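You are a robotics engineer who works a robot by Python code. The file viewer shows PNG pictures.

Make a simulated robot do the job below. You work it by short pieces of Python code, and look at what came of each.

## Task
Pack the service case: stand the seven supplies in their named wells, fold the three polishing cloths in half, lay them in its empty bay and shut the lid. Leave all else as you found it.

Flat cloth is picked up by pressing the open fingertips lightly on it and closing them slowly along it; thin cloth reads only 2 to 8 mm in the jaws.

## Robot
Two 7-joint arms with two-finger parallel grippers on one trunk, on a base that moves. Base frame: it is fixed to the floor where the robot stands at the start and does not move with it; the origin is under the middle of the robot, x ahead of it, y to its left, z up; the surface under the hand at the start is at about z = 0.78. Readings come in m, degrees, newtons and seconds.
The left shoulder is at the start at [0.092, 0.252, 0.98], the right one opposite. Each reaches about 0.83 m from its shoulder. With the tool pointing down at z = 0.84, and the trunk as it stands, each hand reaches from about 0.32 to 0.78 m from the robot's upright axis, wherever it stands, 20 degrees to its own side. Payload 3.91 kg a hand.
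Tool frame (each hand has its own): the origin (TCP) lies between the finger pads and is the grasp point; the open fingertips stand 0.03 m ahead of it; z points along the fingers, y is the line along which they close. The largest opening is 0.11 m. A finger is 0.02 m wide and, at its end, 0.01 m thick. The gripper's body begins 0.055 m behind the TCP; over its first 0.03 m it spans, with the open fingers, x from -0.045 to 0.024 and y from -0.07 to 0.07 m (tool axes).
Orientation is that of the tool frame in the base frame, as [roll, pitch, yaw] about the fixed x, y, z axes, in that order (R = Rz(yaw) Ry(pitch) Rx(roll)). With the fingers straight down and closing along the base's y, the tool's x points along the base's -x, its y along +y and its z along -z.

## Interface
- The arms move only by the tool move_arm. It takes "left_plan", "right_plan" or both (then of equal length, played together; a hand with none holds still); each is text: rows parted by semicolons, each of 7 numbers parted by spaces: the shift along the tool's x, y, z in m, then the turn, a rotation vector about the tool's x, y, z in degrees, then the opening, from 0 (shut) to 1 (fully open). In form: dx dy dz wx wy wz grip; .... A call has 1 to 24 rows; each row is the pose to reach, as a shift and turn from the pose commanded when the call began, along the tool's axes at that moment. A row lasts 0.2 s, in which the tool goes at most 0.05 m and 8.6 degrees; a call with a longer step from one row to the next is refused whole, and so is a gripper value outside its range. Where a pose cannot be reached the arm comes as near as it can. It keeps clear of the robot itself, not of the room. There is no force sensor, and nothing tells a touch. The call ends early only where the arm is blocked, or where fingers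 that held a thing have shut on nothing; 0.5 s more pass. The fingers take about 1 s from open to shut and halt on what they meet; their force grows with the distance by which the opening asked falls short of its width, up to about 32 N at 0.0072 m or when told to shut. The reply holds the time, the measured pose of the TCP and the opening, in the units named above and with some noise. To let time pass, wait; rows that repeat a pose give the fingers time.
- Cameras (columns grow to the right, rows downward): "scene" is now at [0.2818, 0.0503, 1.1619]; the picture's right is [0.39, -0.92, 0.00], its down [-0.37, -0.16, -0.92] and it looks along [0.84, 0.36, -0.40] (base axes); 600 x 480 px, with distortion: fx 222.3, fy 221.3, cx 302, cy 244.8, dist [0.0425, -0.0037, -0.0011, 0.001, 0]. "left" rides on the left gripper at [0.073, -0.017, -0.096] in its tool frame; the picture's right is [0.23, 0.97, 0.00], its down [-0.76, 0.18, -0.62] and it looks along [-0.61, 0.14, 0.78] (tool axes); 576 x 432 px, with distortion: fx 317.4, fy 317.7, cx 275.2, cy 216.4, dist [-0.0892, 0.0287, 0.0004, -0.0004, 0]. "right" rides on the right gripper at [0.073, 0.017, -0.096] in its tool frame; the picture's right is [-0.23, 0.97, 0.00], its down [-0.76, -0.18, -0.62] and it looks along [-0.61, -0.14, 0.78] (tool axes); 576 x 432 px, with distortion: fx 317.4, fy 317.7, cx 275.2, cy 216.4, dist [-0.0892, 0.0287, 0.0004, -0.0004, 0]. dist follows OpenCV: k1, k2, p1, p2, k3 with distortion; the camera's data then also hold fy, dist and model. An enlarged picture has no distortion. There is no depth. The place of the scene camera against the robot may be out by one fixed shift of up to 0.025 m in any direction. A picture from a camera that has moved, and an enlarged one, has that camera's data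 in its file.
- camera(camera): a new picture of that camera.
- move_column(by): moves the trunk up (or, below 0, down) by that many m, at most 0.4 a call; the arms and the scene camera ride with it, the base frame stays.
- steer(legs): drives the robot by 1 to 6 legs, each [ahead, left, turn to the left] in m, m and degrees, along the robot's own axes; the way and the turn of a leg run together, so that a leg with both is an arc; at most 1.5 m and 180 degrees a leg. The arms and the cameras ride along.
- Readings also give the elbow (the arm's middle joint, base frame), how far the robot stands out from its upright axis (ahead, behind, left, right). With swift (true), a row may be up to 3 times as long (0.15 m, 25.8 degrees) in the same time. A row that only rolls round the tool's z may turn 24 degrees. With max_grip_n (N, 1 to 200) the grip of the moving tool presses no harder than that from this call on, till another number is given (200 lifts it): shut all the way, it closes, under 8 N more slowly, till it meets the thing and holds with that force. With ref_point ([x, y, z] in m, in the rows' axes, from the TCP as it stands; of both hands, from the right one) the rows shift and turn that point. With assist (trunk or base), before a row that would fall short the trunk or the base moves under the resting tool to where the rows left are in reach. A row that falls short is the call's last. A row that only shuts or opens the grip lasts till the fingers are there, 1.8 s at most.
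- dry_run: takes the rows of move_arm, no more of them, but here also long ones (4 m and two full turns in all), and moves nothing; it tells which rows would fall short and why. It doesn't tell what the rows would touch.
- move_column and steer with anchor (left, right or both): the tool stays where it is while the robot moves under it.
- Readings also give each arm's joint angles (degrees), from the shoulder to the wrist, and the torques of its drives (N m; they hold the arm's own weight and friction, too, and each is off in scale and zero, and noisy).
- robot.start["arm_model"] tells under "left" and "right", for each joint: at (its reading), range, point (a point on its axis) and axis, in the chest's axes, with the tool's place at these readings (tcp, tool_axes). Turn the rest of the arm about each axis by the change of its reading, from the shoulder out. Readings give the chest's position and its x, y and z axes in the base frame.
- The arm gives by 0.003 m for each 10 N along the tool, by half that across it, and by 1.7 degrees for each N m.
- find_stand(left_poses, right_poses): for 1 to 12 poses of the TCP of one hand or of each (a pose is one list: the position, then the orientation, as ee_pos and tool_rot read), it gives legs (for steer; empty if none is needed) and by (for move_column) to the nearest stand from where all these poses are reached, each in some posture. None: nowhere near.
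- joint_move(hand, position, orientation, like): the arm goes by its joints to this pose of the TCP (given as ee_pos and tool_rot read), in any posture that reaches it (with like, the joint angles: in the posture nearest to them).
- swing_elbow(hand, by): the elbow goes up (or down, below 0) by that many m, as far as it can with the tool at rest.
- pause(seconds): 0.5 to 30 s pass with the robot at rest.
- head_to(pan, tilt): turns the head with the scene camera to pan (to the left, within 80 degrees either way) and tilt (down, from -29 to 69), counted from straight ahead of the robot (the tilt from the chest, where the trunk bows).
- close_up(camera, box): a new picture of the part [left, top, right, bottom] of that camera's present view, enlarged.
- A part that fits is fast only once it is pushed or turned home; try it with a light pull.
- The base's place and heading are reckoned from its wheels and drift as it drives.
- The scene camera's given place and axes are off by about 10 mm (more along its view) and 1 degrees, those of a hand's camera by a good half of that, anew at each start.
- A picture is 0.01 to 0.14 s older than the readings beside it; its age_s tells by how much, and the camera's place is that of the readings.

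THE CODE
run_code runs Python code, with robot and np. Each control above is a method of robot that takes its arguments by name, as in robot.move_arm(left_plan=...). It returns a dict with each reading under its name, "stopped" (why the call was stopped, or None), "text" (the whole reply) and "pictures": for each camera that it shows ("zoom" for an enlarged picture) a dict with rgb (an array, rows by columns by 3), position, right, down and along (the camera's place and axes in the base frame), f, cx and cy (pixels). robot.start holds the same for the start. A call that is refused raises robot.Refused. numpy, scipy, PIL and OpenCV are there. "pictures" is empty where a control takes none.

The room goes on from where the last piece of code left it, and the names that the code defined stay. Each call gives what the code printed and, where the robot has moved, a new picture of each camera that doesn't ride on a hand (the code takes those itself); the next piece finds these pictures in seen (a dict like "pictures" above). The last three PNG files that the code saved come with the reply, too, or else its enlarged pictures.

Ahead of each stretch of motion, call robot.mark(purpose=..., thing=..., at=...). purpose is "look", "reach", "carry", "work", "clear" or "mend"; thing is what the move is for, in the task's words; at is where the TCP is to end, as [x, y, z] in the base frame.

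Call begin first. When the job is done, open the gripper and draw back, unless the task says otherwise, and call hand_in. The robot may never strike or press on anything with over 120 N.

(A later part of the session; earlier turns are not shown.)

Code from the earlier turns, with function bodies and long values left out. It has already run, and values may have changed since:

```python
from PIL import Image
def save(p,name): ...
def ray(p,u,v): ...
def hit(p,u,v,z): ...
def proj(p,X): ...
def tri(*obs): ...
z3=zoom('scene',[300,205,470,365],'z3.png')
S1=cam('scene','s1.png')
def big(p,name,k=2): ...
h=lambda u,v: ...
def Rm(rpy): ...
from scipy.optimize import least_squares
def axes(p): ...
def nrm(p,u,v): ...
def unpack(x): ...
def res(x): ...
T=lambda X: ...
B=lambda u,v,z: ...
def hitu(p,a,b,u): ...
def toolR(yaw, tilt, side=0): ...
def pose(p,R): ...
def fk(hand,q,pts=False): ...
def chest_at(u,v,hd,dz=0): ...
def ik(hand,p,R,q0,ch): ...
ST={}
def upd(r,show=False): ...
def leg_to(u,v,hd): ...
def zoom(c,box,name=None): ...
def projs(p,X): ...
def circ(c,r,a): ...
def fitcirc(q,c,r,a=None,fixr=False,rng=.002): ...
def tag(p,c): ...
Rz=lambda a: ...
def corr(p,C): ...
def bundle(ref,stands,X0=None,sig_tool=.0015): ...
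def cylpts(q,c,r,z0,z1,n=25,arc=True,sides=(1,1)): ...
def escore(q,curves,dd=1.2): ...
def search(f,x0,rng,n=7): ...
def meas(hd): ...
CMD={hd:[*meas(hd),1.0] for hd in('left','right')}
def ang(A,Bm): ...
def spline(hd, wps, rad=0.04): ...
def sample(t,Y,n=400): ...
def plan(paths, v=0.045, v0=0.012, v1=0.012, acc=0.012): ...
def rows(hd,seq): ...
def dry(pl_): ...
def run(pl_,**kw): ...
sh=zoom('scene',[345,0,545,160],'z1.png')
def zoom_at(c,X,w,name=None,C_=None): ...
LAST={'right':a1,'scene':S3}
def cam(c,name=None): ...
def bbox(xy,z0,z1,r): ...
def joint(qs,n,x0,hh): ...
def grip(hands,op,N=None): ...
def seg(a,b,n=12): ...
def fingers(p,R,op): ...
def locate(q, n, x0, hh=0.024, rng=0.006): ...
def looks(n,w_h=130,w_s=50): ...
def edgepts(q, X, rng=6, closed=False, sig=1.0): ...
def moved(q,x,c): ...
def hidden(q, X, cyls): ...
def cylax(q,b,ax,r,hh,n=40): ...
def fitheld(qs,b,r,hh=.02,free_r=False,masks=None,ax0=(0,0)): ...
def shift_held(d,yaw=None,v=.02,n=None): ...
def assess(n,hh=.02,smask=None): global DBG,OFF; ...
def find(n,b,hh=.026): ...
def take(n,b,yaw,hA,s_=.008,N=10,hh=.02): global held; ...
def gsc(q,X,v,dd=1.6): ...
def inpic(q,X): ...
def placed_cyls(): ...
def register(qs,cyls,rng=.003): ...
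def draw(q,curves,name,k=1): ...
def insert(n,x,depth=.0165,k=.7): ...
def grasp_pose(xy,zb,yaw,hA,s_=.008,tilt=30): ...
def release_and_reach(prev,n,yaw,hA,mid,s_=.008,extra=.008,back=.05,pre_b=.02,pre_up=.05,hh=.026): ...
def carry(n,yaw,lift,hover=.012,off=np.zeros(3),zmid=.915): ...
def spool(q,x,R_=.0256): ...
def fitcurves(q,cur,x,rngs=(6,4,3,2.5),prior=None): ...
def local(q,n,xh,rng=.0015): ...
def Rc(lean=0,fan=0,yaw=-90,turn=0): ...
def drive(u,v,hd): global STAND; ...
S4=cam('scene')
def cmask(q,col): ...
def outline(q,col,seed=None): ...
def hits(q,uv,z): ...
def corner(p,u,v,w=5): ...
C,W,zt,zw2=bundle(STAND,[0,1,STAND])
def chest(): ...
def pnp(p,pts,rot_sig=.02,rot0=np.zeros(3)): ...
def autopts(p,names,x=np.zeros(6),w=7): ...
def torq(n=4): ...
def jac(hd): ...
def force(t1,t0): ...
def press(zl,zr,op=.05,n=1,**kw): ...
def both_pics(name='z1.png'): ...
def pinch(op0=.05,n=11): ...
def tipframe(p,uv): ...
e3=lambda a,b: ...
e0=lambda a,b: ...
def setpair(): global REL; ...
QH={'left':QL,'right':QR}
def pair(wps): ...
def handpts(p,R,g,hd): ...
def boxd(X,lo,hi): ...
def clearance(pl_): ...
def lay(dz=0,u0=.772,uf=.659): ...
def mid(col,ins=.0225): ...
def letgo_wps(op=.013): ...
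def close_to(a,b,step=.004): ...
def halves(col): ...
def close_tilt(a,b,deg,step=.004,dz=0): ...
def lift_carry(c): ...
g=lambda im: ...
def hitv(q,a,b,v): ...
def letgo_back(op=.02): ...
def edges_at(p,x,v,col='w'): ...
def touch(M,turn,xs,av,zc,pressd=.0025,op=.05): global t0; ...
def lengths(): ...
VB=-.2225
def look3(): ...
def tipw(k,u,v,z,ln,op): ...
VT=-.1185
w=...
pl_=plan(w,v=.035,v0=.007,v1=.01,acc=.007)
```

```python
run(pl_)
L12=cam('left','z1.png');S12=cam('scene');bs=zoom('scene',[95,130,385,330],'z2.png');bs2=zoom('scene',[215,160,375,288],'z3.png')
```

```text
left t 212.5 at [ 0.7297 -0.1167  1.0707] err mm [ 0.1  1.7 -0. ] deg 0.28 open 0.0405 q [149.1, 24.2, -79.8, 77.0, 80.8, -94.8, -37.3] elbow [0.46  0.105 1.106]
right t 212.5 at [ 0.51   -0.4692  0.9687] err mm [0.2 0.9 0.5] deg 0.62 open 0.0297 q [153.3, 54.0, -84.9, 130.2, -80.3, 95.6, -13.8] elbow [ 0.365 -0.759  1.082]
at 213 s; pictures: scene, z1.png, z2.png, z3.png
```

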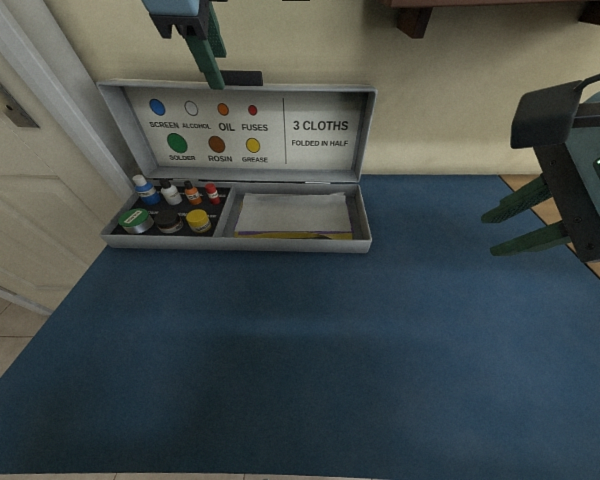

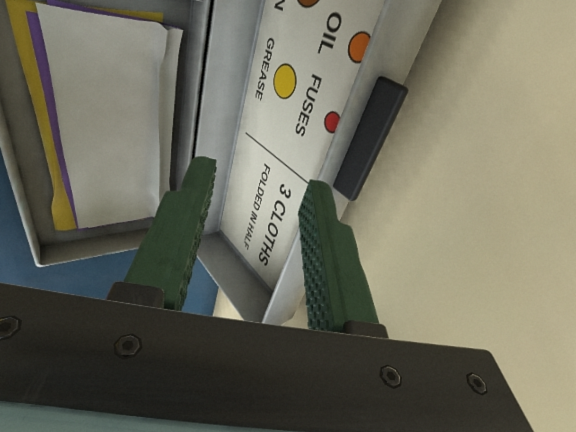

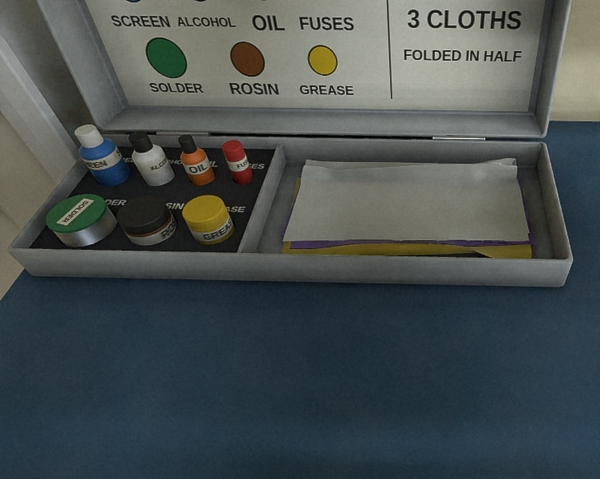

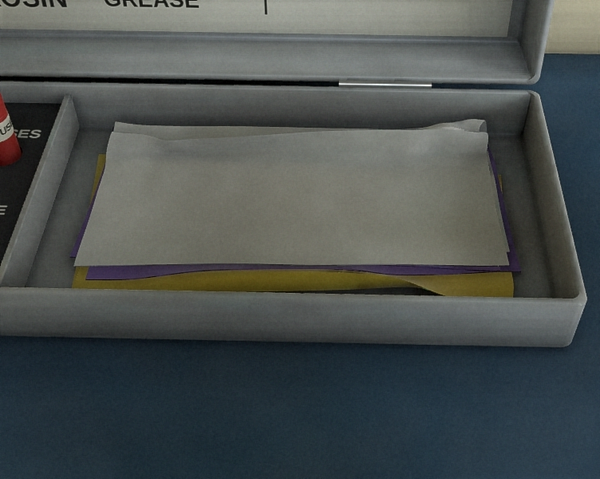

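```python
tz=zoom('left',[290,40,470,215]);Image.fromarray(g(tz['rgb'])).resize((tz['rgb'].shape[1]*2,tz['rgb'].shape[0]*2),Image.BICUBIC).save('z1.png');print(tz['rgb'].shape)
sz=zoom('scene',[200,55,280,119]);Image.fromarray(g(sz['rgb'])).save('z2.png')
sz2=zoom('scene',[320,70,400,200]);Image.fromarray(g(sz2['rgb'])).save('z3.png');print(sz2['rgb'].shape)
```

```text
(435, 576, 3)
(479, 600, 3)
at 213 s; pictures: z1.png, z2.png, z3.png
```

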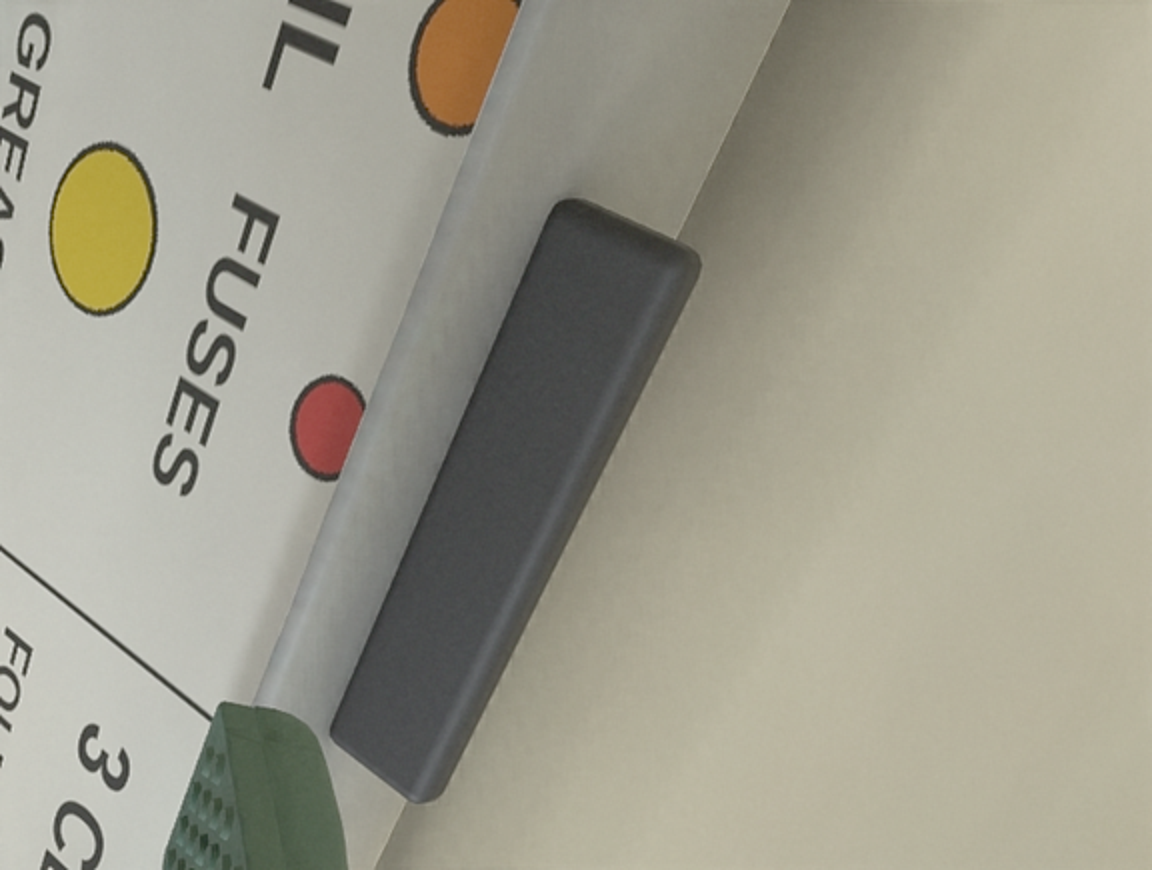

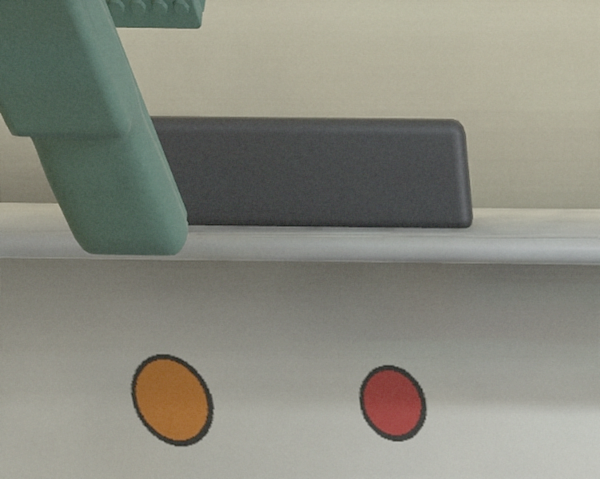

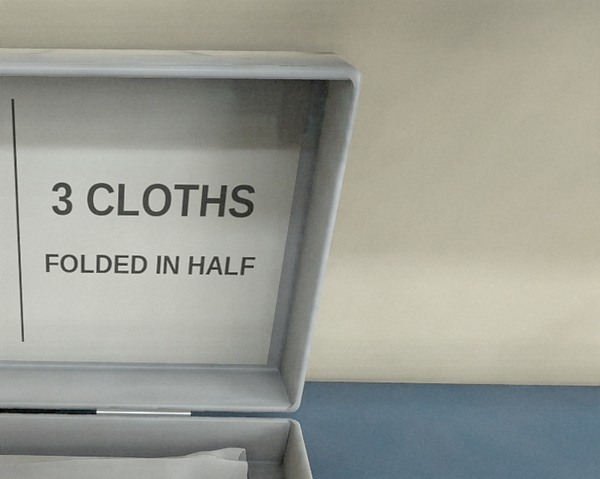

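```python
qs=corr(sz,C);qs2=corr(sz2,C);q12=corr(S12,C);qb2=corr(bs2,C);qb1=corr(bs,C)
t_,R_=L12['tool'];tipL=t_+R_[:,2]*.03
ql=corr(tz,C);qL=corr(L12,C)
# features in both the scene and the left camera
F=[((qs,392,402),(ql,331/2,428/2)),((qb1,322,60),(ql,103/2,229/2)),((qs,471,227),(ql,331/2,734/2)),((qb2,587,298),(qL,37,267)),((qb2,539,92),(qL,196,254)),((qb2,74,289),(qL,3,-1))][:5]
def f(x):
    r=[]
    for (a,u,v),(b,u2,v2) in F:
        bm=moved(b,np.r_[x,B(.0115,.002,-.01)*0],tipL);o1,d1=ray(a,u,v);o2,d2=ray(bm,u2,v2);n=np.cross(d1,d2);r.append((o2-o1)@n/np.linalg.norm(n)/.0007)
    return np.r_[r,(x-B(-.004,0,.006))/.002]
so=least_squares(f,B(-.004,0,.006));print(T(so.x),so.fun.round(1));xo=np.r_[so.x,0,0,0]
qlm=moved(ql,xo,tipL)
for (a,u,v),(b,u2,v2) in F:print(T(tri((a,u,v),(moved(b,xo,tipL),u2,v2))[0]))
root=T(tri((qs,471,227),(qlm,331/2,734/2))[0]);top=T(tri((qs,462,127),(qlm,413/2,796/2))[0]);print('root',root,'top front',top)
print('left end: root',hitv(qlm,552/2,212/2,root[1]+.086),'top',hitv(qlm,684/2,262/2,root[1]+.086))
Hn=np.array([.7931,.8262])
def rt(X,thd=99.5):
    d=np.array([X[0],X[2]])-Hn;a=np.radians(thd);return d@[-np.cos(a),np.sin(a)],d@[np.sin(a),np.cos(a)]
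print('r,t root',rt(root),'top',rt(top))
# lid's front wall plane: rim edge and back edge
def onwall(q,a,b,r0):
    o,d=ray(q,a,b);o=T(o);d=T(d);r_o=rt(o)[0];r_d=rt(o+d)[0]-r_o;X=o+d*(r0-r_o)/r_d;return X,rt(X)
for uv in[(400,320),(740,105),(390,835)]:print(onwall(qlm,uv[0]/2,uv[1]/2,rt(root)[0]))
print('tab back top',onwall(qlm,600/2,490/2,rt(top)[0]),onwall(qlm,570/2,500/2,rt(top)[0]))
```

```text
[-0.0149 -0.0118 -0.013 ] [  8.8   3.9  13.    5.7 -33.3  -2.6  -7.6  -9.5]
[ 0.8428 -0.1341  0.9593]
[ 0.8342 -0.1251  0.8929]
[ 0.8214 -0.1641  1.0041]
[ 0.6117 -0.3713  0.8266]
[ 0.7927 -0.3799  0.8348]
root [ 0.8214 -0.1641  1.0041] top front [ 0.8236 -0.1639  1.0223]
left end: root [ 0.7908 -0.0781  1.0222] top [ 0.7986 -0.0781  1.0338]
r,t root (np.float64(0.18011830583058583), np.float64(-0.0014772008269436296)) top (np.float64(0.19843693352227004), np.float64(-0.002307350171967385))
(array([ 0.7897, -0.0947,  1.0094]), (np.float64(0.18011830583058586), np.float64(-0.03361879027024683)))
(array([ 0.8441, -0.0682,  1.0003]), (np.float64(0.1801183058305858), np.float64(0.021589059706081996)))
(array([ 0.8474, -0.1872,  0.9997]), (np.float64(0.18011830583058577), np.float64(0.024899574387524725)))
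tab back top (array([ 0.8211, -0.1091,  1.0227]), (np.float64(0.19843693352227), np.float64(-0.00477860967524184))) (array([ 0.8146, -0.1098,  1.0238]), (np.float64(0.19843693352226996), np.float64(-0.011441672431385072)))
at 213 s; pictures: none, as the robot has not moved
```

```python
F=F[:4]
so=least_squares(f,B(-.004,0,.006),loss='soft_l1');print(T(so.x),so.fun.round(1));xo=np.r_[so.x,0,0,0]
qlm=moved(ql,xo,tipL)
for (a,u,v),(b,u2,v2) in F:print(T(tri((a,u,v),(moved(b,xo,tipL),u2,v2))[0]))
root=T(tri((qs,471,227),(qlm,331/2,734/2))[0]);top=T(tri((qs,462,127),(qlm,413/2,796/2))[0]);print('root',root,'top front',top)
print('left end: root',hitv(qlm,552/2,212/2,root[1]+.086),'top',hitv(qlm,684/2,262/2,root[1]+.086))
print('r,t root',rt(root),'top',rt(top))
for uv in[(400,320),(740,105),(390,835)]:print(onwall(qlm,uv[0]/2,uv[1]/2,rt(root)[0]))
print('tab back top',onwall(qlm,590/2,500/2,rt(top)[0]),onwall(qlm,560/2,500/2,rt(top)[0]))
print('lid rim corner',T(tri((qs2,358,72),(corr(S4,C),425,83),(corr(S1,C),*h(697,100)),(corr(z3,C),423,63))[0]) if False else T(tri((qs2,358,72),(corr(S1,C),*h(697,100)))[0]))
```

```text
[-0.0064  0.0026  0.0038] [ 0.2 -0.   0.  -0.8 -1.6  0.7 -1.1]
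[ 0.8756 -0.129   0.9503]
[ 0.8643 -0.1188  0.8791]
[ 0.8498 -0.1618  1.0005]
[ 0.6165 -0.3745  0.8237]
root [ 0.8498 -0.1618  1.0005] top front [ 0.8524 -0.1616  1.0202]
left end: root [ 0.8604 -0.0758  0.9903] top [ 0.8718 -0.0758  1.0072]
r,t root (np.float64(0.1812177314814701), np.float64(0.027139086673290423)) top (np.float64(0.20116303571767516), np.float64(0.02643708333479116))
(array([ 0.8215, -0.0879,  1.0052]), (np.float64(0.18121773148147008), np.float64(-0.0015307279489914505)))
(array([ 0.8855, -0.0567,  0.9945]), (np.float64(0.1812177314814701), np.float64(0.06336631844345074)))
(array([ 0.8893, -0.1966,  0.9938]), (np.float64(0.1812177314814701), np.float64(0.06725784156845144)))
tab back top (array([ 0.8603, -0.1074,  1.0189]), (np.float64(0.20116303571767508), np.float64(0.03444381562035458))) (array([ 0.8509, -0.1064,  1.0205]), (np.float64(0.20116303571767505), np.float64(0.02497160478617117)))
lid rim corner [ 0.84   -0.3769  0.9994]
at 213 s; pictures: none, as the robot has not moved
```

```python
def lidpt(r,t,thd):
    a=np.radians(thd);return Hn+r*np.array([-np.cos(a),np.sin(a)])+t*np.array([np.sin(a),np.cos(a)])
VT=-.122
def lidw(c,ln,op,thd):
    k=np.clip(thd/99.5,0,1);off=np.array([-.0062,.004])*k+np.array([-.0035,.0065])*(1-k);c=c-off
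    return tipw('left',c[0],VT,c[1],ln,op)
def hook(thd,ln,ov,op,gap=0):
    l=np.radians(ln);a=np.array([np.sin(l),-np.cos(l)]);f=np.array([np.cos(l),np.sin(l)])
    return lidw(lidpt(.2015,.034,thd)+ov*a+(gap-op/2)*f,ln,op,thd)
def cradle(thd,phi,op=.018,r=.1905,t=.030): return lidw(lidpt(r,t,thd),90-thd+phi,op,thd)
wA=[hook(99.5,35,-.02,.06,.005),hook(99.5,35,.015,.06,.005)]
wB=[hook(97,34,.015,.06),hook(90,28,.014,.06),hook(83,21,.012,.06),hook(77,16,.011,.056)]
wC=[cradle(t,p) for t,p in[(71,1),(60,0),(50,-2),(40,-4),(30,-7),(20,-10),(10,-13),(3,-14)]]
print(robot.dry_run(left_plan=rows('left',[(p,R,o/.11) for p,R,o in wA+wB+wC+[cradle(-2,-14)]]))['text'])
q0=np.array(ST['left_joint angles'],float)
for p,R,o in wA+wB+wC:
    q0,e,el=ik('left',p,R,q0,chest());print(T(p).round(3),q0.round(),round(e,1),el.round(2))
```

```text
every row is in reach
[ 0.817 -0.122  1.042] [143.  15. -78.  56.  71. -86. -49.] 0.0 [0.48 0.05 1.08]
[ 0.837 -0.122  1.013] [139.  13. -76.  52.  68. -83. -51.] 0.0 [0.49 0.04 1.06]
[ 0.824 -0.122  1.014] [139.  15. -76.  56.  68. -85. -49.] 0.0 [0.49 0.05 1.06]
[ 0.799 -0.122  1.024] [143.  15. -79.  57.  76. -90. -49.] 0.0 [0.48 0.06 1.08]
[ 0.774 -0.122  1.032] [147.  15. -83.  56.  86. -95. -49.] 0.0 [0.48 0.05 1.1 ]
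[ 0.754 -0.122  1.036] [150.  15. -88.  55.  94. -97. -48.] 0.0 [0.47 0.05 1.11]
[ 0.755 -0.122  1.04 ] [149.  17. -86.  60.  90. -95. -46.] 0.0 [0.47 0.07 1.11]
[ 0.714 -0.122  1.027] [147.  27. -82.  86.  81. -92. -31.] 0.0 [0.46 0.12 1.09]
[ 0.68  -0.122  1.01 ] [144.  33. -81. 102.  73. -91. -21.] 0.0 [0.45 0.15 1.07]
[ 0.649 -0.122  0.987] [142.  37. -83. 116.  63. -91. -11.] 0.0 [0.44 0.17 1.06]
[ 0.624 -0.122  0.96 ] [141.  39. -86. 127.  53. -91.  -2.] 0.0 [0.44 0.18 1.05]
[ 0.602 -0.122  0.929] [139.  39. -93. 136.  40. -94.   7.] 0.0 [0.44 0.18 1.04]
[ 0.587 -0.122  0.894] [ 136.   38. -102.  141.   25.  -98.   15.] 0.0 [0.45 0.18 1.02]
[ 0.579 -0.122  0.869] [ 130.   37. -106.  142.   10. -103.   16.] 0.0 [0.45 0.17 0.99]
at 213 s; pictures: scene
```

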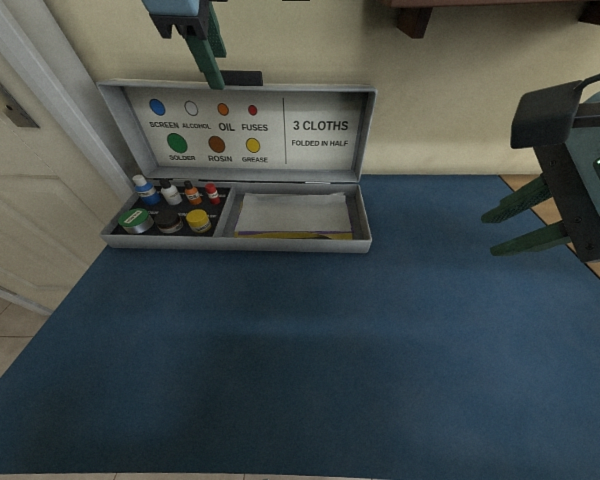

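```python
robot.mark(purpose="reach",thing="the lid's tab",at=wA[-1][0].tolist())
run(plan({'left':wA},v=.025,v0=.01,v1=.005,acc=.006))
def lookL():
    a=cam('left');s_=cam('scene');p,R=meas('left');z=zoom_at('scene',bbox((p+R[:,2]*.03)[:2],p[2]-.06,p[2]+.02,.05),80)
    Image.fromarray(g(np.hstack([a['rgb'],z['rgb'][:432]]))).save('z1.png');return a
lookL();t0=torq(2)
```

```text
left t 214.6 at [ 0.8369 -0.1203  1.0128] err mm [-0.1  1.7 -0.5] deg 0.55 open 0.0585 q [142.9, 13.5, -84.0, 51.9, 74.4, -80.4, -50.1] elbow [0.486 0.045 1.075]
at 215 s; pictures: scene, z1.png
```

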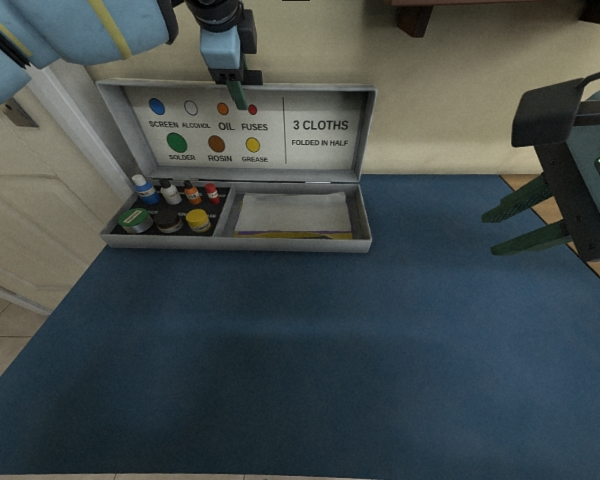

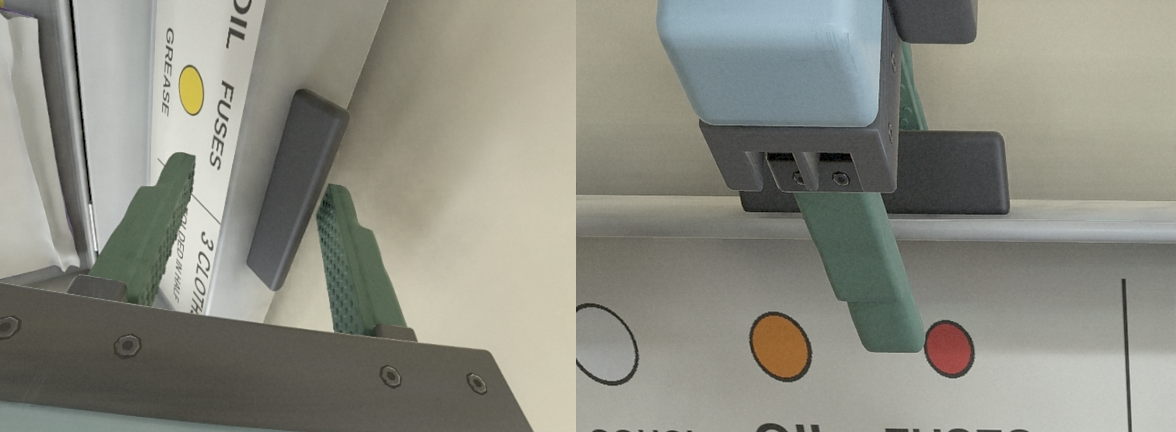

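```python
a=LAST['left'];qa_=corr(a,C);ql0=corr(tz,C)
for n,o in dict(rootR=[(qa_,246.5,264),(ql0,331/2,734/2)],topR=[(qa_,274,290),(ql0,418/2,801/2)],rootL=[(qa_,296,90),(ql0,556/2,203/2)],topL=[(qa_,344,113),(ql0,692/2,256/2)]).items():
    X,r=tri(*o);print(n,T(X),r,np.round(rt(T(X)+[-.0062,0,.004]),4))
p,R=meas('left');ft=[T(p+R@np.array([0,s_*ST['left_opening']/2,.03])) for s_ in(-1,1)];print(ft,[np.round(rt(x+[-.0062,0,.004]),4) for x in ft])
```

```text
rootR [ 0.852  -0.1616  0.9989] [0.0008, 0.0008] [0.183  0.0228]
topR [ 0.857  -0.163   1.0175] [0.0007, 0.0007] [0.2021 0.0247]
rootL [ 0.8509 -0.0734  0.9985] [0.0009, 0.0009] [0.1824 0.0218]
topL [ 0.8569 -0.073   1.0173] [0.001, 0.001] [0.202  0.0247]
[array([ 0.8299, -0.1206,  0.9715]), array([ 0.8781, -0.1195,  1.0047])] [array([0.1523, 0.0056]), array([0.193 , 0.0476])]
at 215 s; pictures: none, as the robot has not moved
```

```python
robot.mark(purpose="work",thing="the lid (shut it)",at=wC[-1][0].tolist())
run(plan({'left':wB},v=.018,v0=.005,v1=.006,acc=.004))
a=lookL();force(torq(2),t0)
```

```text
left t 217.1 at [ 0.7541 -0.1204  1.0353] err mm [-0.2  1.4 -0.9] deg 0.38 open 0.0558 q [146.8, 15.1, -81.2, 55.6, 87.7, -100.3, -48.3] elbow [0.477 0.054 1.098]
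left dtau [-0.44 -0.24 -0.36 -0.5   0.39 -0.31 -0.03] Fz 1.9 wrench [-2.15  0.53 -0.57 -0.03 -0.91  0.02]
right dtau [-0.16 -0.16 -0.19  0.36 -0.04 -0.05  0.04] Fz 0.5 wrench [ 0.61 -0.43  1.29  0.03  0.24  0.05]
at 217 s; pictures: scene, z1.png
```

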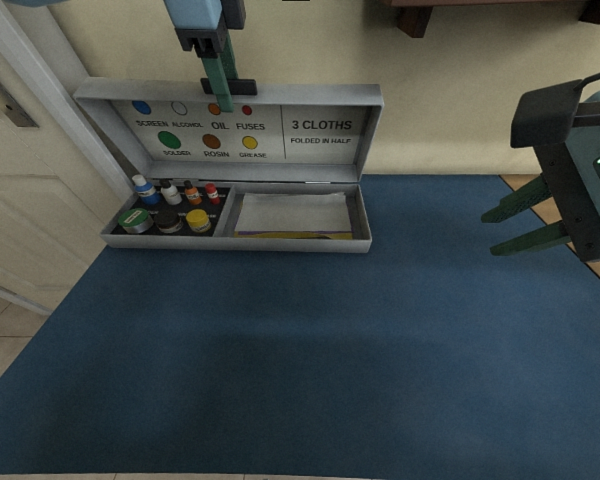

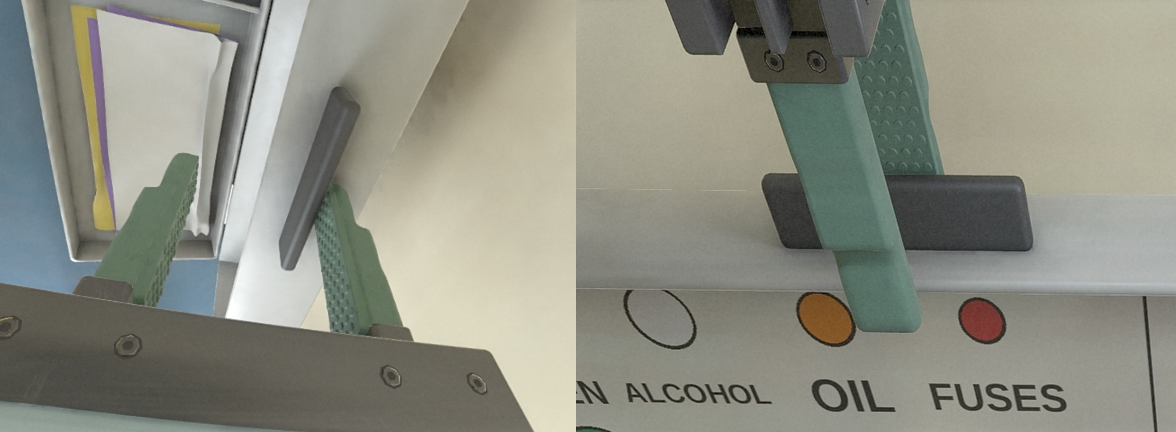

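```python
def tabrel(a,pts):
    q=corr(a,C);p,R=a['tool'];vt=T(p)[1]
    for n,(u,v,vv) in pts.items():
        X=B(*hitv(q,u,v,vv+(vt+.1203)*0));print(n,(R.T@(X-p)).round(4))
tabrel(a,dict(rootL=(334,87,-.0745),topL=(353,102,-.0745),rootR=(279,243,-.161),topR=(284,268,-.161)))
run(plan({'left':[hook(76,15,.011,.04),cradle(72,1,t=.0285),cradle(62,0,t=.0285),cradle(50,-2,t=.0285)]},v=.016,v0=.008,v1=.008,acc=.004))
a=lookL()
```

```text
rootL [0.0455 0.0227 0.0464]
topL [0.0454 0.0281 0.0313]
rootR [-0.041   0.0203  0.0394]
topR [-0.041   0.0227  0.0211]
left t 219.6 at [ 0.6783 -0.1207  1.0087] err mm [-0.6  1.3 -0.2] deg 0.06 open 0.018 q [144.1, 33.2, -81.0, 102.9, 72.7, -91.5, -20.8] elbow [0.449 0.153 1.073]
at 220 s; pictures: scene, z1.png
```

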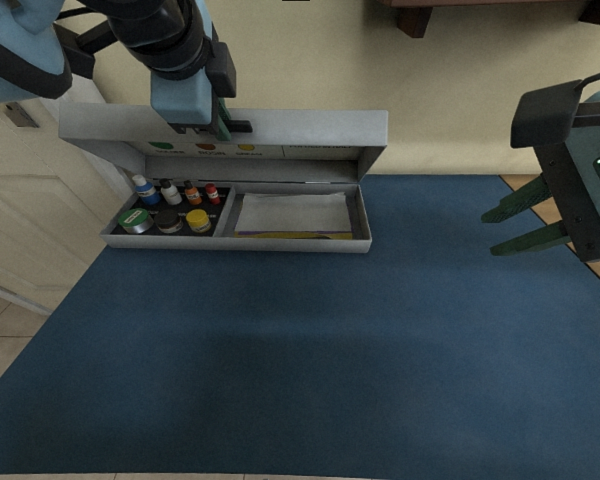

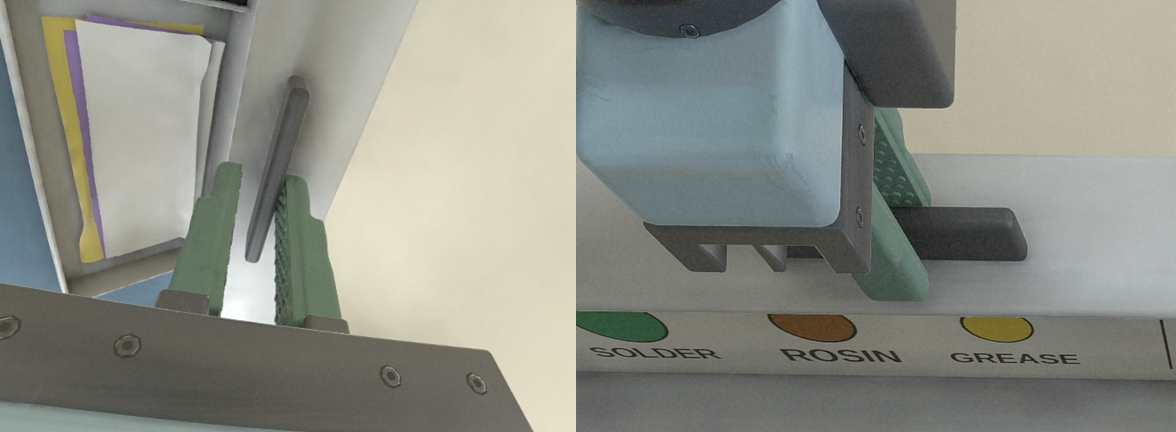

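```python
tabrel(a,dict(rootL=(295,75,-.0745),topL=(299,90,-.0745),topR=(252,261,-.161)))
pl_=plan({'left':[cradle(t,p,t=.0285) if False else cradle(t,p,.018,.1905,.0285) for t,p in[(40,-4),(30,-7),(20,-10),(10,-12),(4,-13)]]},v=.02,v0=.008,v1=.005,acc=.005);dry(pl_)
t0=torq(2);run(pl_)
a=lookL();force(torq(2),t0)
cz=zoom('scene',[70,150,400,300],'z2.png')
```

```text
rootL [0.0461 0.0056 0.0482]
topL [0.0461 0.0058 0.0269]
topR [-0.0405  0.0057  0.0221]
13 rows
every row is in reach
left t 222.4 at [ 0.5797 -0.1208  0.8702] err mm [-0.3  1.5 -0.1] deg 0.44 open 0.018 q [129.9, 37.3, -105.1, 142.7, 11.4, -102.7, 15.5] elbow [0.453 0.175 0.985]
left dtau [-2.43 -0.17 -0.19  2.1  -0.66 -0.49  0.01] Fz -1.8 wrench [ 8.22 -1.21  3.77 -0.01  1.87 -0.04]
right dtau [-0.01  0.68 -0.1  -0.03  0.   -0.02 -0.02] Fz 0.1 wrench [ 0.18  1.71  0.52 -0.31  0.07 -0.13]
at 222 s; pictures: scene, z1.png, z2.png
```

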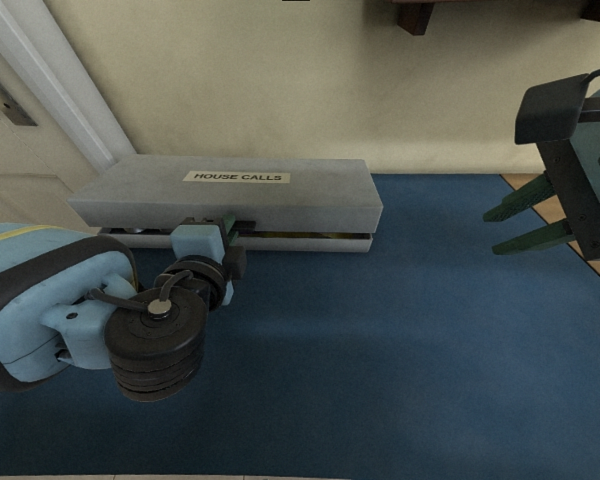

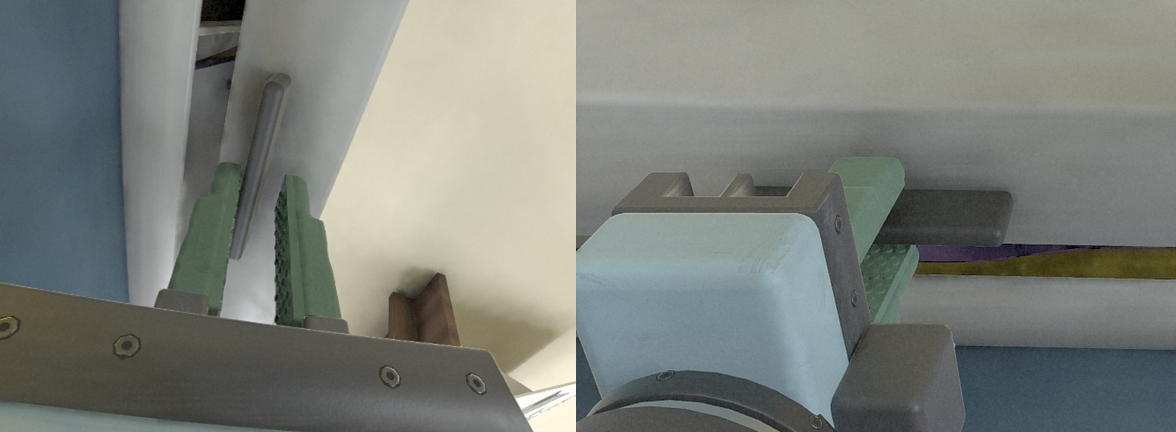

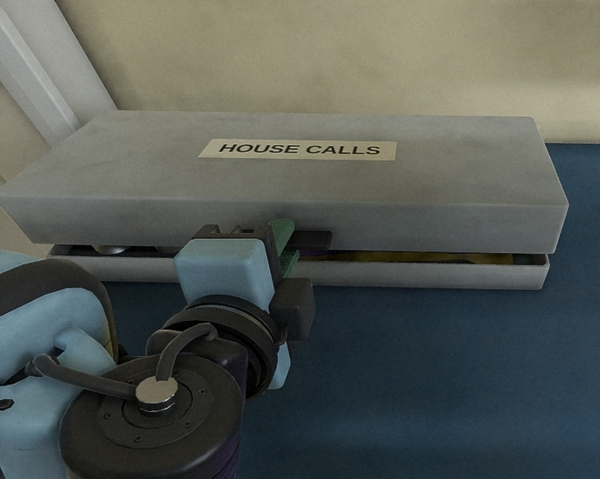

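```python
p,R,gg=CMD['left'];t0=torq(2)
run({'left':[(p+B(-.0012*k/.018,0,-k),R,gg) for k in(.005,.011,.016,.018)]})
a=lookL();force(torq(2),t0)
cz=zoom('scene',[270,180,390,276],'z2.png')
```

```text
left t 223.5 at [ 0.5786 -0.1209  0.8523] err mm [-0.2  1.4 -0. ] deg 0.21 open 0.0177 q [127.8, 36.6, -108.5, 141.8, 7.0, -102.8, 17.2] elbow [0.454 0.172 0.977]
left dtau [-0.57  0.69 -1.32  0.85  0.21  0.14 -0.05] Fz 1.9 wrench [ 2.31 -2.39  2.84  0.09  0.41  0.49]
right dtau [ 0.43  0.09  0.42 -0.18  0.02  0.06 -0.02] Fz -1.0 wrench [ 0.24  0.25 -1.69  0.01 -0.1  -0.02]
at 224 s; pictures: scene, z1.png, z2.png
```

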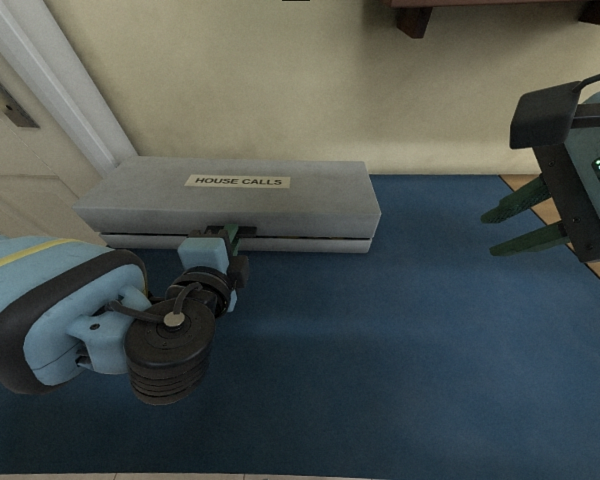

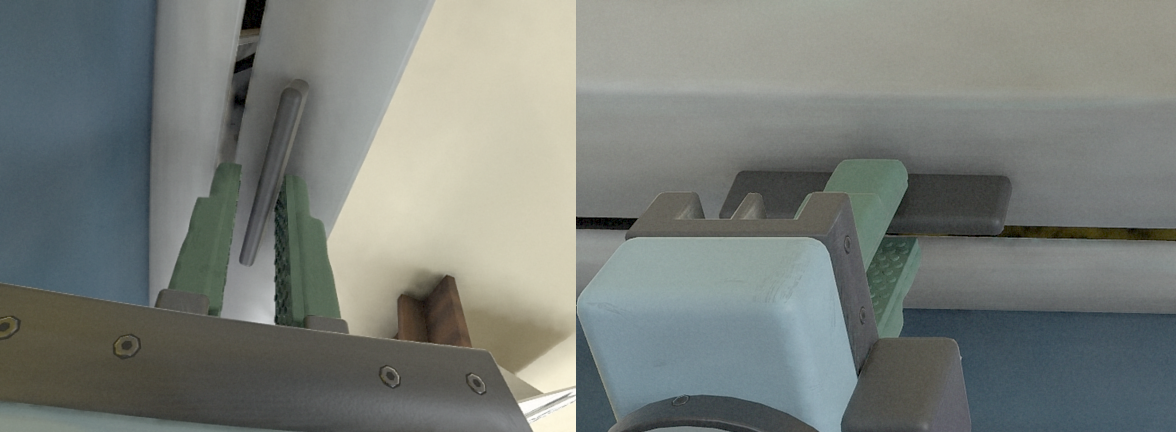

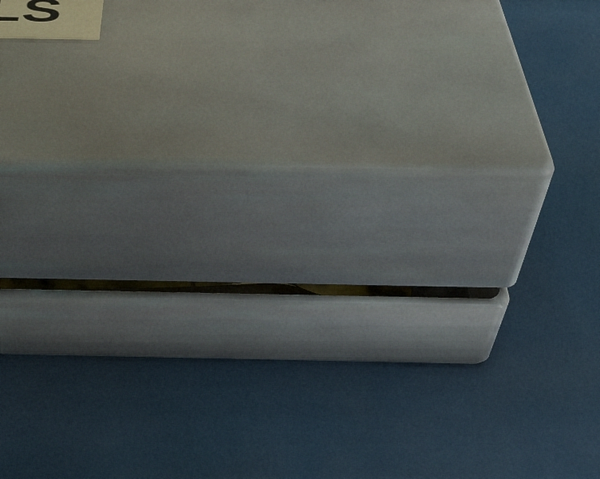

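```python
q=corr(cz,C)
for uv in[(400,169),(400,285),(400,298),(400,361)]:print(hitu(q,*uv,.6135))
ztop=hitu(q,400,169,.6125)[2];gap=hitu(q,400,285,.6135)[2]-hitu(q,400,298,.6135)[2]
p,R,gg=CMD['left']
w=[(p-R[:,2]*.025+[0,0,.001],R,.018),tipw('left',.585,VT,.915,48,.006),tipw('left',.625,VT,ztop-.0065+.018,20,0),tipw('left',.638,VT,ztop-.0065+.005,12,0)]
pl_=plan({'left':w},v=.035,v0=.01,v1=.005,acc=.008)
for p_,R_,g_ in pl_['left']:
    X=handpts(p_,R_,g_,'left');print(T(p_+R_[:,2]*.03).round(3),round(boxd(X,[.612,-.375,0],[.8,.14,ztop]),3),round(boxd(X,[.592,-.165,.853],[.62,-.072,.868]),3),X[:,2].min().round(3))
dry(pl_)
```

```text
[ 0.6135 -0.3214  0.8903]
[ 0.6135 -0.331   0.833 ]
[ 0.6135 -0.3322  0.8257]
[ 0.6135 -0.3387  0.7874]
[ 0.598 -0.122  0.846] 0.012 0.0 0.811
[ 0.584 -0.122  0.853] 0.027 0.01 0.818
[ 0.584 -0.122  0.874] 0.026 0.016 0.845
[ 0.584 -0.122  0.891] 0.032 0.025 0.873
[ 0.584 -0.122  0.905] 0.038 0.037 0.897
[ 0.585 -0.122  0.913] 0.043 0.046 0.909
[ 0.586 -0.122  0.914] 0.043 0.048 0.912
[ 0.59  -0.122  0.912] 0.038 0.046 0.911
[ 0.599 -0.122  0.91 ] 0.031 0.043 0.91
[ 0.609 -0.122  0.907] 0.024 0.041 0.909
[ 0.62  -0.122  0.904] 0.017 0.039 0.907
[ 0.627 -0.122  0.901] 0.014 0.037 0.905
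[ 0.633 -0.122  0.896] 0.009 0.032 0.9
[ 0.637 -0.122  0.891] 0.005 0.028 0.896
[ 0.638 -0.122  0.89 ] 0.003 0.027 0.895
15 rows
left hand would fall short: row 2, 3, 4, 5 (row 2: joint 4 at its end (1 is at the shoulder); short by 0.014 m and 0.0 degrees; another posture of the arm reaches the last pose; with assist the robot looks for a place from which the rows are in reach)
at 224 s; pictures: scene
```

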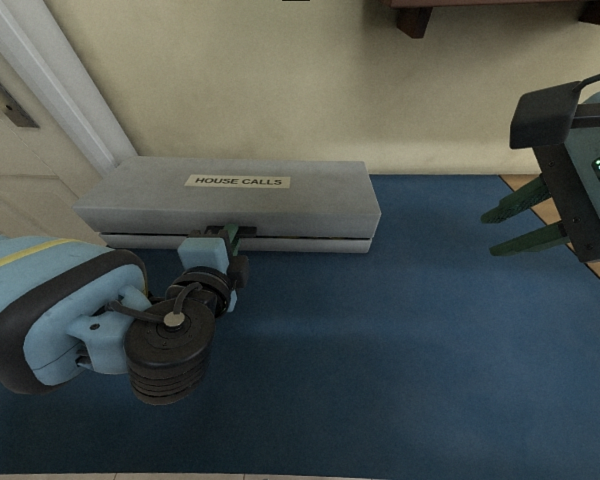

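```python
tp=T(p+R[:,2]*.03);print(tp)
w=[tipw('left',tp[0]-.02,VT-.02,tp[2]+.005,64,.018),tipw('left',.586,VT-.022,.89,46,.008),tipw('left',.612,VT-.008,ztop-.0065+.024,24,0),tipw('left',.636,VT,ztop-.0065+.005,12,0)]
pl_=plan({'left':w},v=.04,v0=.014,v1=.006,acc=.012)
for p_,R_,g_ in pl_['left']:
    X=handpts(p_,R_,g_,'left');print(T(p_+R_[:,2]*.03).round(3),round(boxd(X,[.612,-.375,0],[.8,.14,ztop]),3),round(boxd(X,[.592,-.165,.853],[.62,-.072,.868]),3),X[:,2].min().round(3))
dry(pl_)
```

```text
[ 0.6075 -0.122   0.8435]
[ 0.601 -0.129  0.844] 0.009 0.0 0.813
[ 0.59  -0.14   0.846] 0.018 0.002 0.823
[ 0.587 -0.143  0.855] 0.02 0.005 0.843
[ 0.586 -0.144  0.872] 0.02 0.015 0.866
[ 0.586 -0.144  0.888] 0.025 0.026 0.885
[ 0.589 -0.143  0.897] 0.028 0.033 0.896
[ 0.596 -0.138  0.904] 0.028 0.038 0.905
[ 0.607 -0.133  0.909] 0.026 0.043 0.911
[ 0.617 -0.128  0.907] 0.02 0.042 0.91
[ 0.627 -0.125  0.899] 0.012 0.035 0.903
[ 0.634 -0.123  0.892] 0.006 0.029 0.897
[ 0.636 -0.122  0.89 ] 0.003 0.027 0.895
12 rows
every row is in reach
at 224 s; pictures: scene
```

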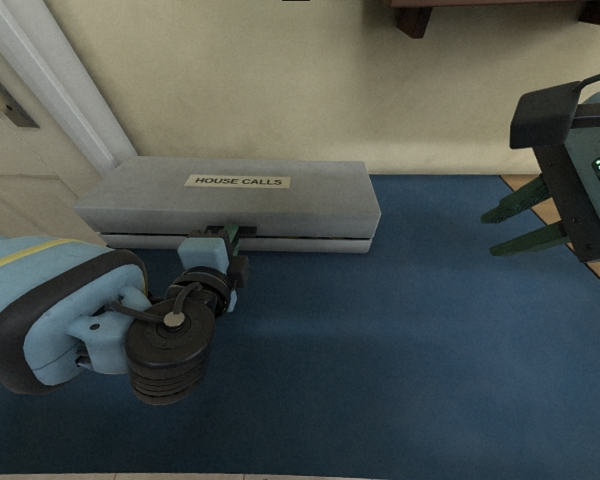

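```python
robot.mark(purpose="work",thing="the lid (press it home)",at=tipw('left',.636,VT,.8745,12,0)[0].tolist())
run(pl_);t0=torq(2)
def push(zs):
    run({'left':[(*tipw('left',.636,VT,z,12,0)[:2],0.) for z in zs]});force(torq(2),t0)
    cz=zoom('scene',[270,180,390,276],'z2.png');return cz
cz=push([.885,.881,.878,.875])
```

```text
left t 226.4 at [ 0.6292 -0.1199  0.9193] err mm [-0.6  1.9  0.2] deg 0.44 open 0.0 q [133.1, 32.5, -77.1, 101.1, 87.6, -100.3, -20.7] elbow [0.463 0.151 1.022]
left t 227.5 at [ 0.6278 -0.1201  0.9106] err mm [-2.   1.7  6.2] deg 0.41 open 0.0 q [132.0, 32.8, -77.4, 101.9, 86.6, -99.6, -20.4] elbow [0.463 0.152 1.017]
left dtau [-5.57 -0.66 -3.65 -0.32 -0.1   0.3  -0.01] Fz 10.0 wrench [-3.25  1.57 11.89 -0.02  0.06  0.  ]
right dtau [-0.11 -0.01  0.08  0.04 -0.05  0.    0.  ] Fz -0.2 wrench [0.06 0.   0.11 0.01 0.07 0.  ]
at 228 s; pictures: scene, z2.png
```

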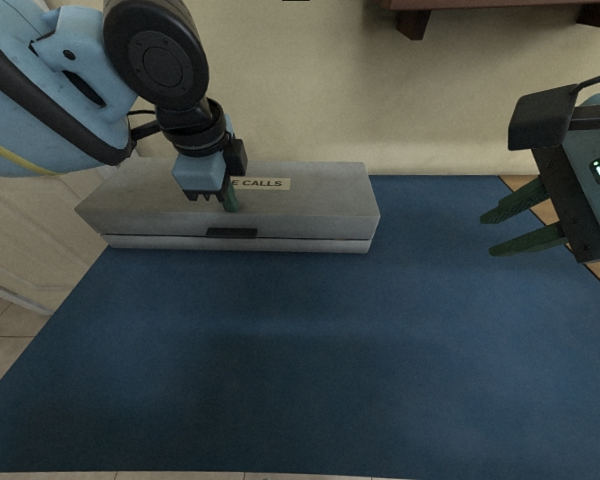

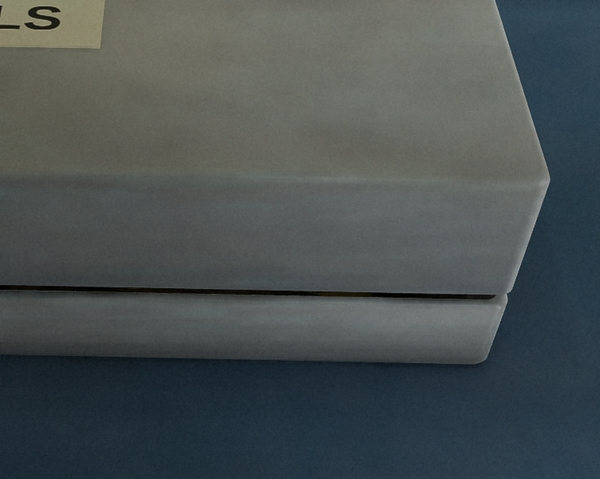

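```python
cz=push([.872,.869,.867])
```

```text
left t 228.3 at [ 0.6263 -0.1202  0.906 ] err mm [-3.5  1.6  9.6] deg 0.33 open 0.0 q [132.8, 33.1, -78.9, 102.3, 87.2, -98.3, -20.1] elbow [0.463 0.153 1.018]
left dtau [-9.16 -0.67 -5.68 -0.7  -0.33  0.62  0.01] Fz 15.5 wrench [-5.79  1.8  19.43  0.19  0.2   0.02]
right dtau [-0.48 -0.65 -0.01  0.12 -0.07 -0.05 -0.02] Fz 0.2 wrench [-0.51 -1.56  0.58  0.25  0.03  0.07]
at 228 s; pictures: scene, z2.png
```

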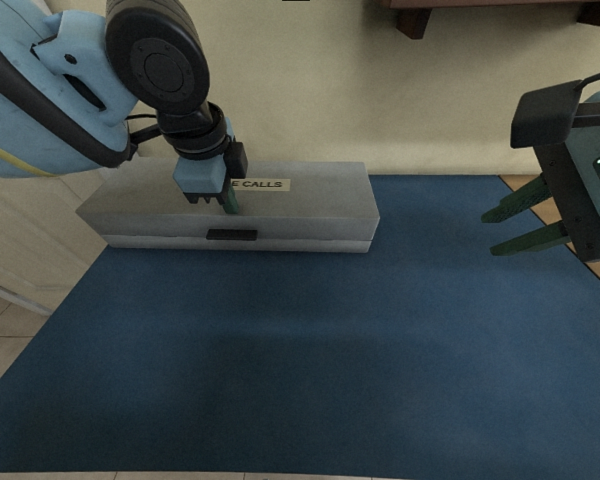

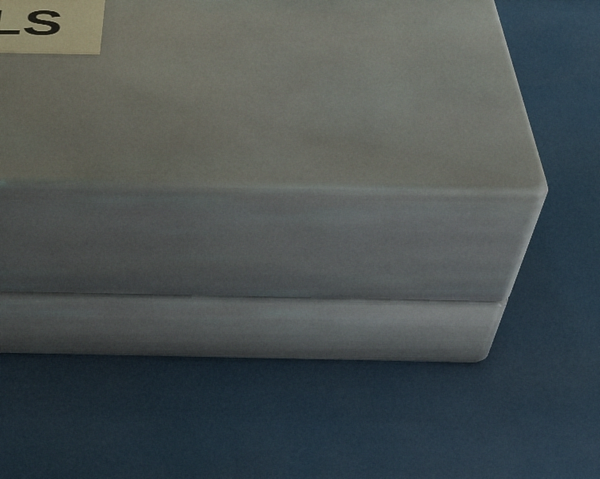

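```python
robot.mark(purpose="clear",thing="the lid",at=tipw('left',.55,-.06,.97,12,.11)[0].tolist())
run({'left':[(*tipw('left',u,VT,z,12,0)[:2],0.) for u,z in[(.636,.876),(.635,.89),(.63,.905)]]})
cz=zoom('scene',[270,180,390,276],'z2.png');cz2=zoom('scene',[60,170,260,290],'z1.png')
q=corr(cz,C);print(hitu(q,400,187,.6135))
```

```text
left t 229.3 at [ 0.6232 -0.1201  0.935 ] err mm [-0.6  1.6  0.6] deg 0.4 open 0.0 q [135.3, 32.5, -76.8, 101.5, 89.6, -101.3, -20.1] elbow [0.462 0.15  1.032]
[ 0.6135 -0.3228  0.8819]
at 229 s; pictures: scene, z2.png, z1.png
```

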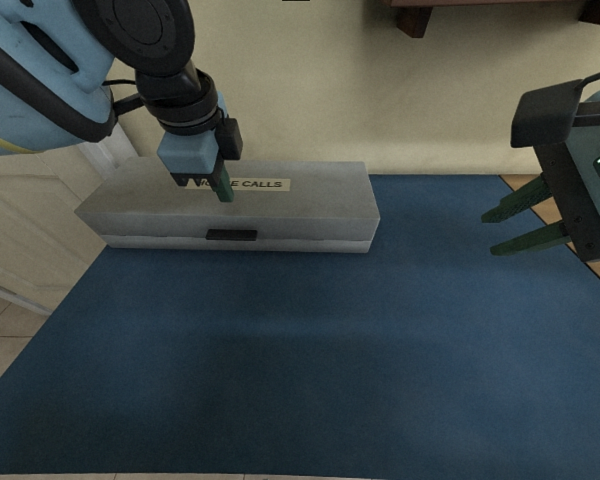

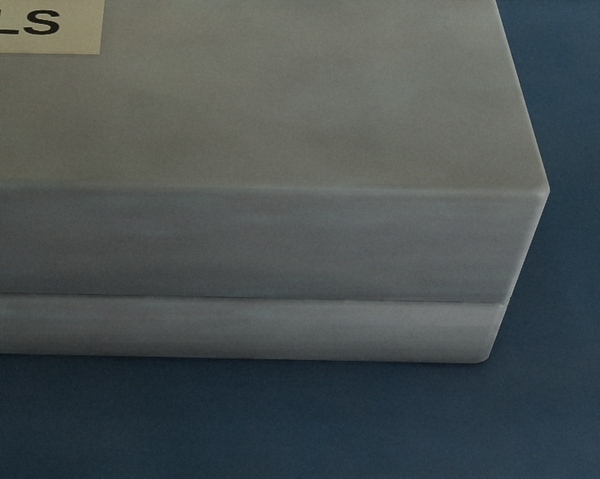

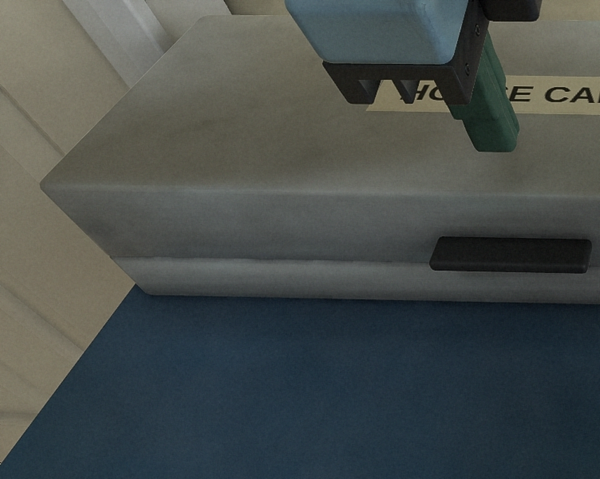

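```python
pl_=plan({'left':[tipw('left',.59,-.09,.945,12,.06),tipw('left',.52,-.02,.96,12,.11)],'right':[(CMD['right'][0],CMD['right'][1],.07),(CMD['right'][0],CMD['right'][1],.11)]},v=.035,v0=.012,v1=.01);dry(pl_)
run(pl_)
robot.mark(purpose="look",thing="the shut case and the shelf above it",at=CMD['left'][0].tolist())
upd(robot.head_to(pan=-8,tilt=22))
Sf=cam('scene');big(Sf,'z1.png')
# sheet's lower left corner, now and earlier
qf=corr(Sf,C);X=B(*hitu(corr(sh,C),77,418,.705));print(T(X),projs(qf,X))
```

```text
7 rows
every row is in reach
left t 231.3 at [ 0.513  -0.0194  0.9903] err mm [-0.8  0.4  0.9] deg 0.36 open 0.1098 q [144.3, 53.9, -71.8, 122.3, 105.7, -106.9, -17.4] elbow [0.376 0.249 1.055]
right t 231.3 at [ 0.5107 -0.4696  0.9688] err mm [0.9 0.4 0.6] deg 0.36 open 0.1074 q [153.4, 54.0, -84.8, 130.1, -80.2, 95.7, -13.6] elbow [ 0.365 -0.759  1.081]
[ 0.705  -0.3436  1.1307] [[325.1685 196.4141]]
at 233 s; pictures: scene, z1.png
```

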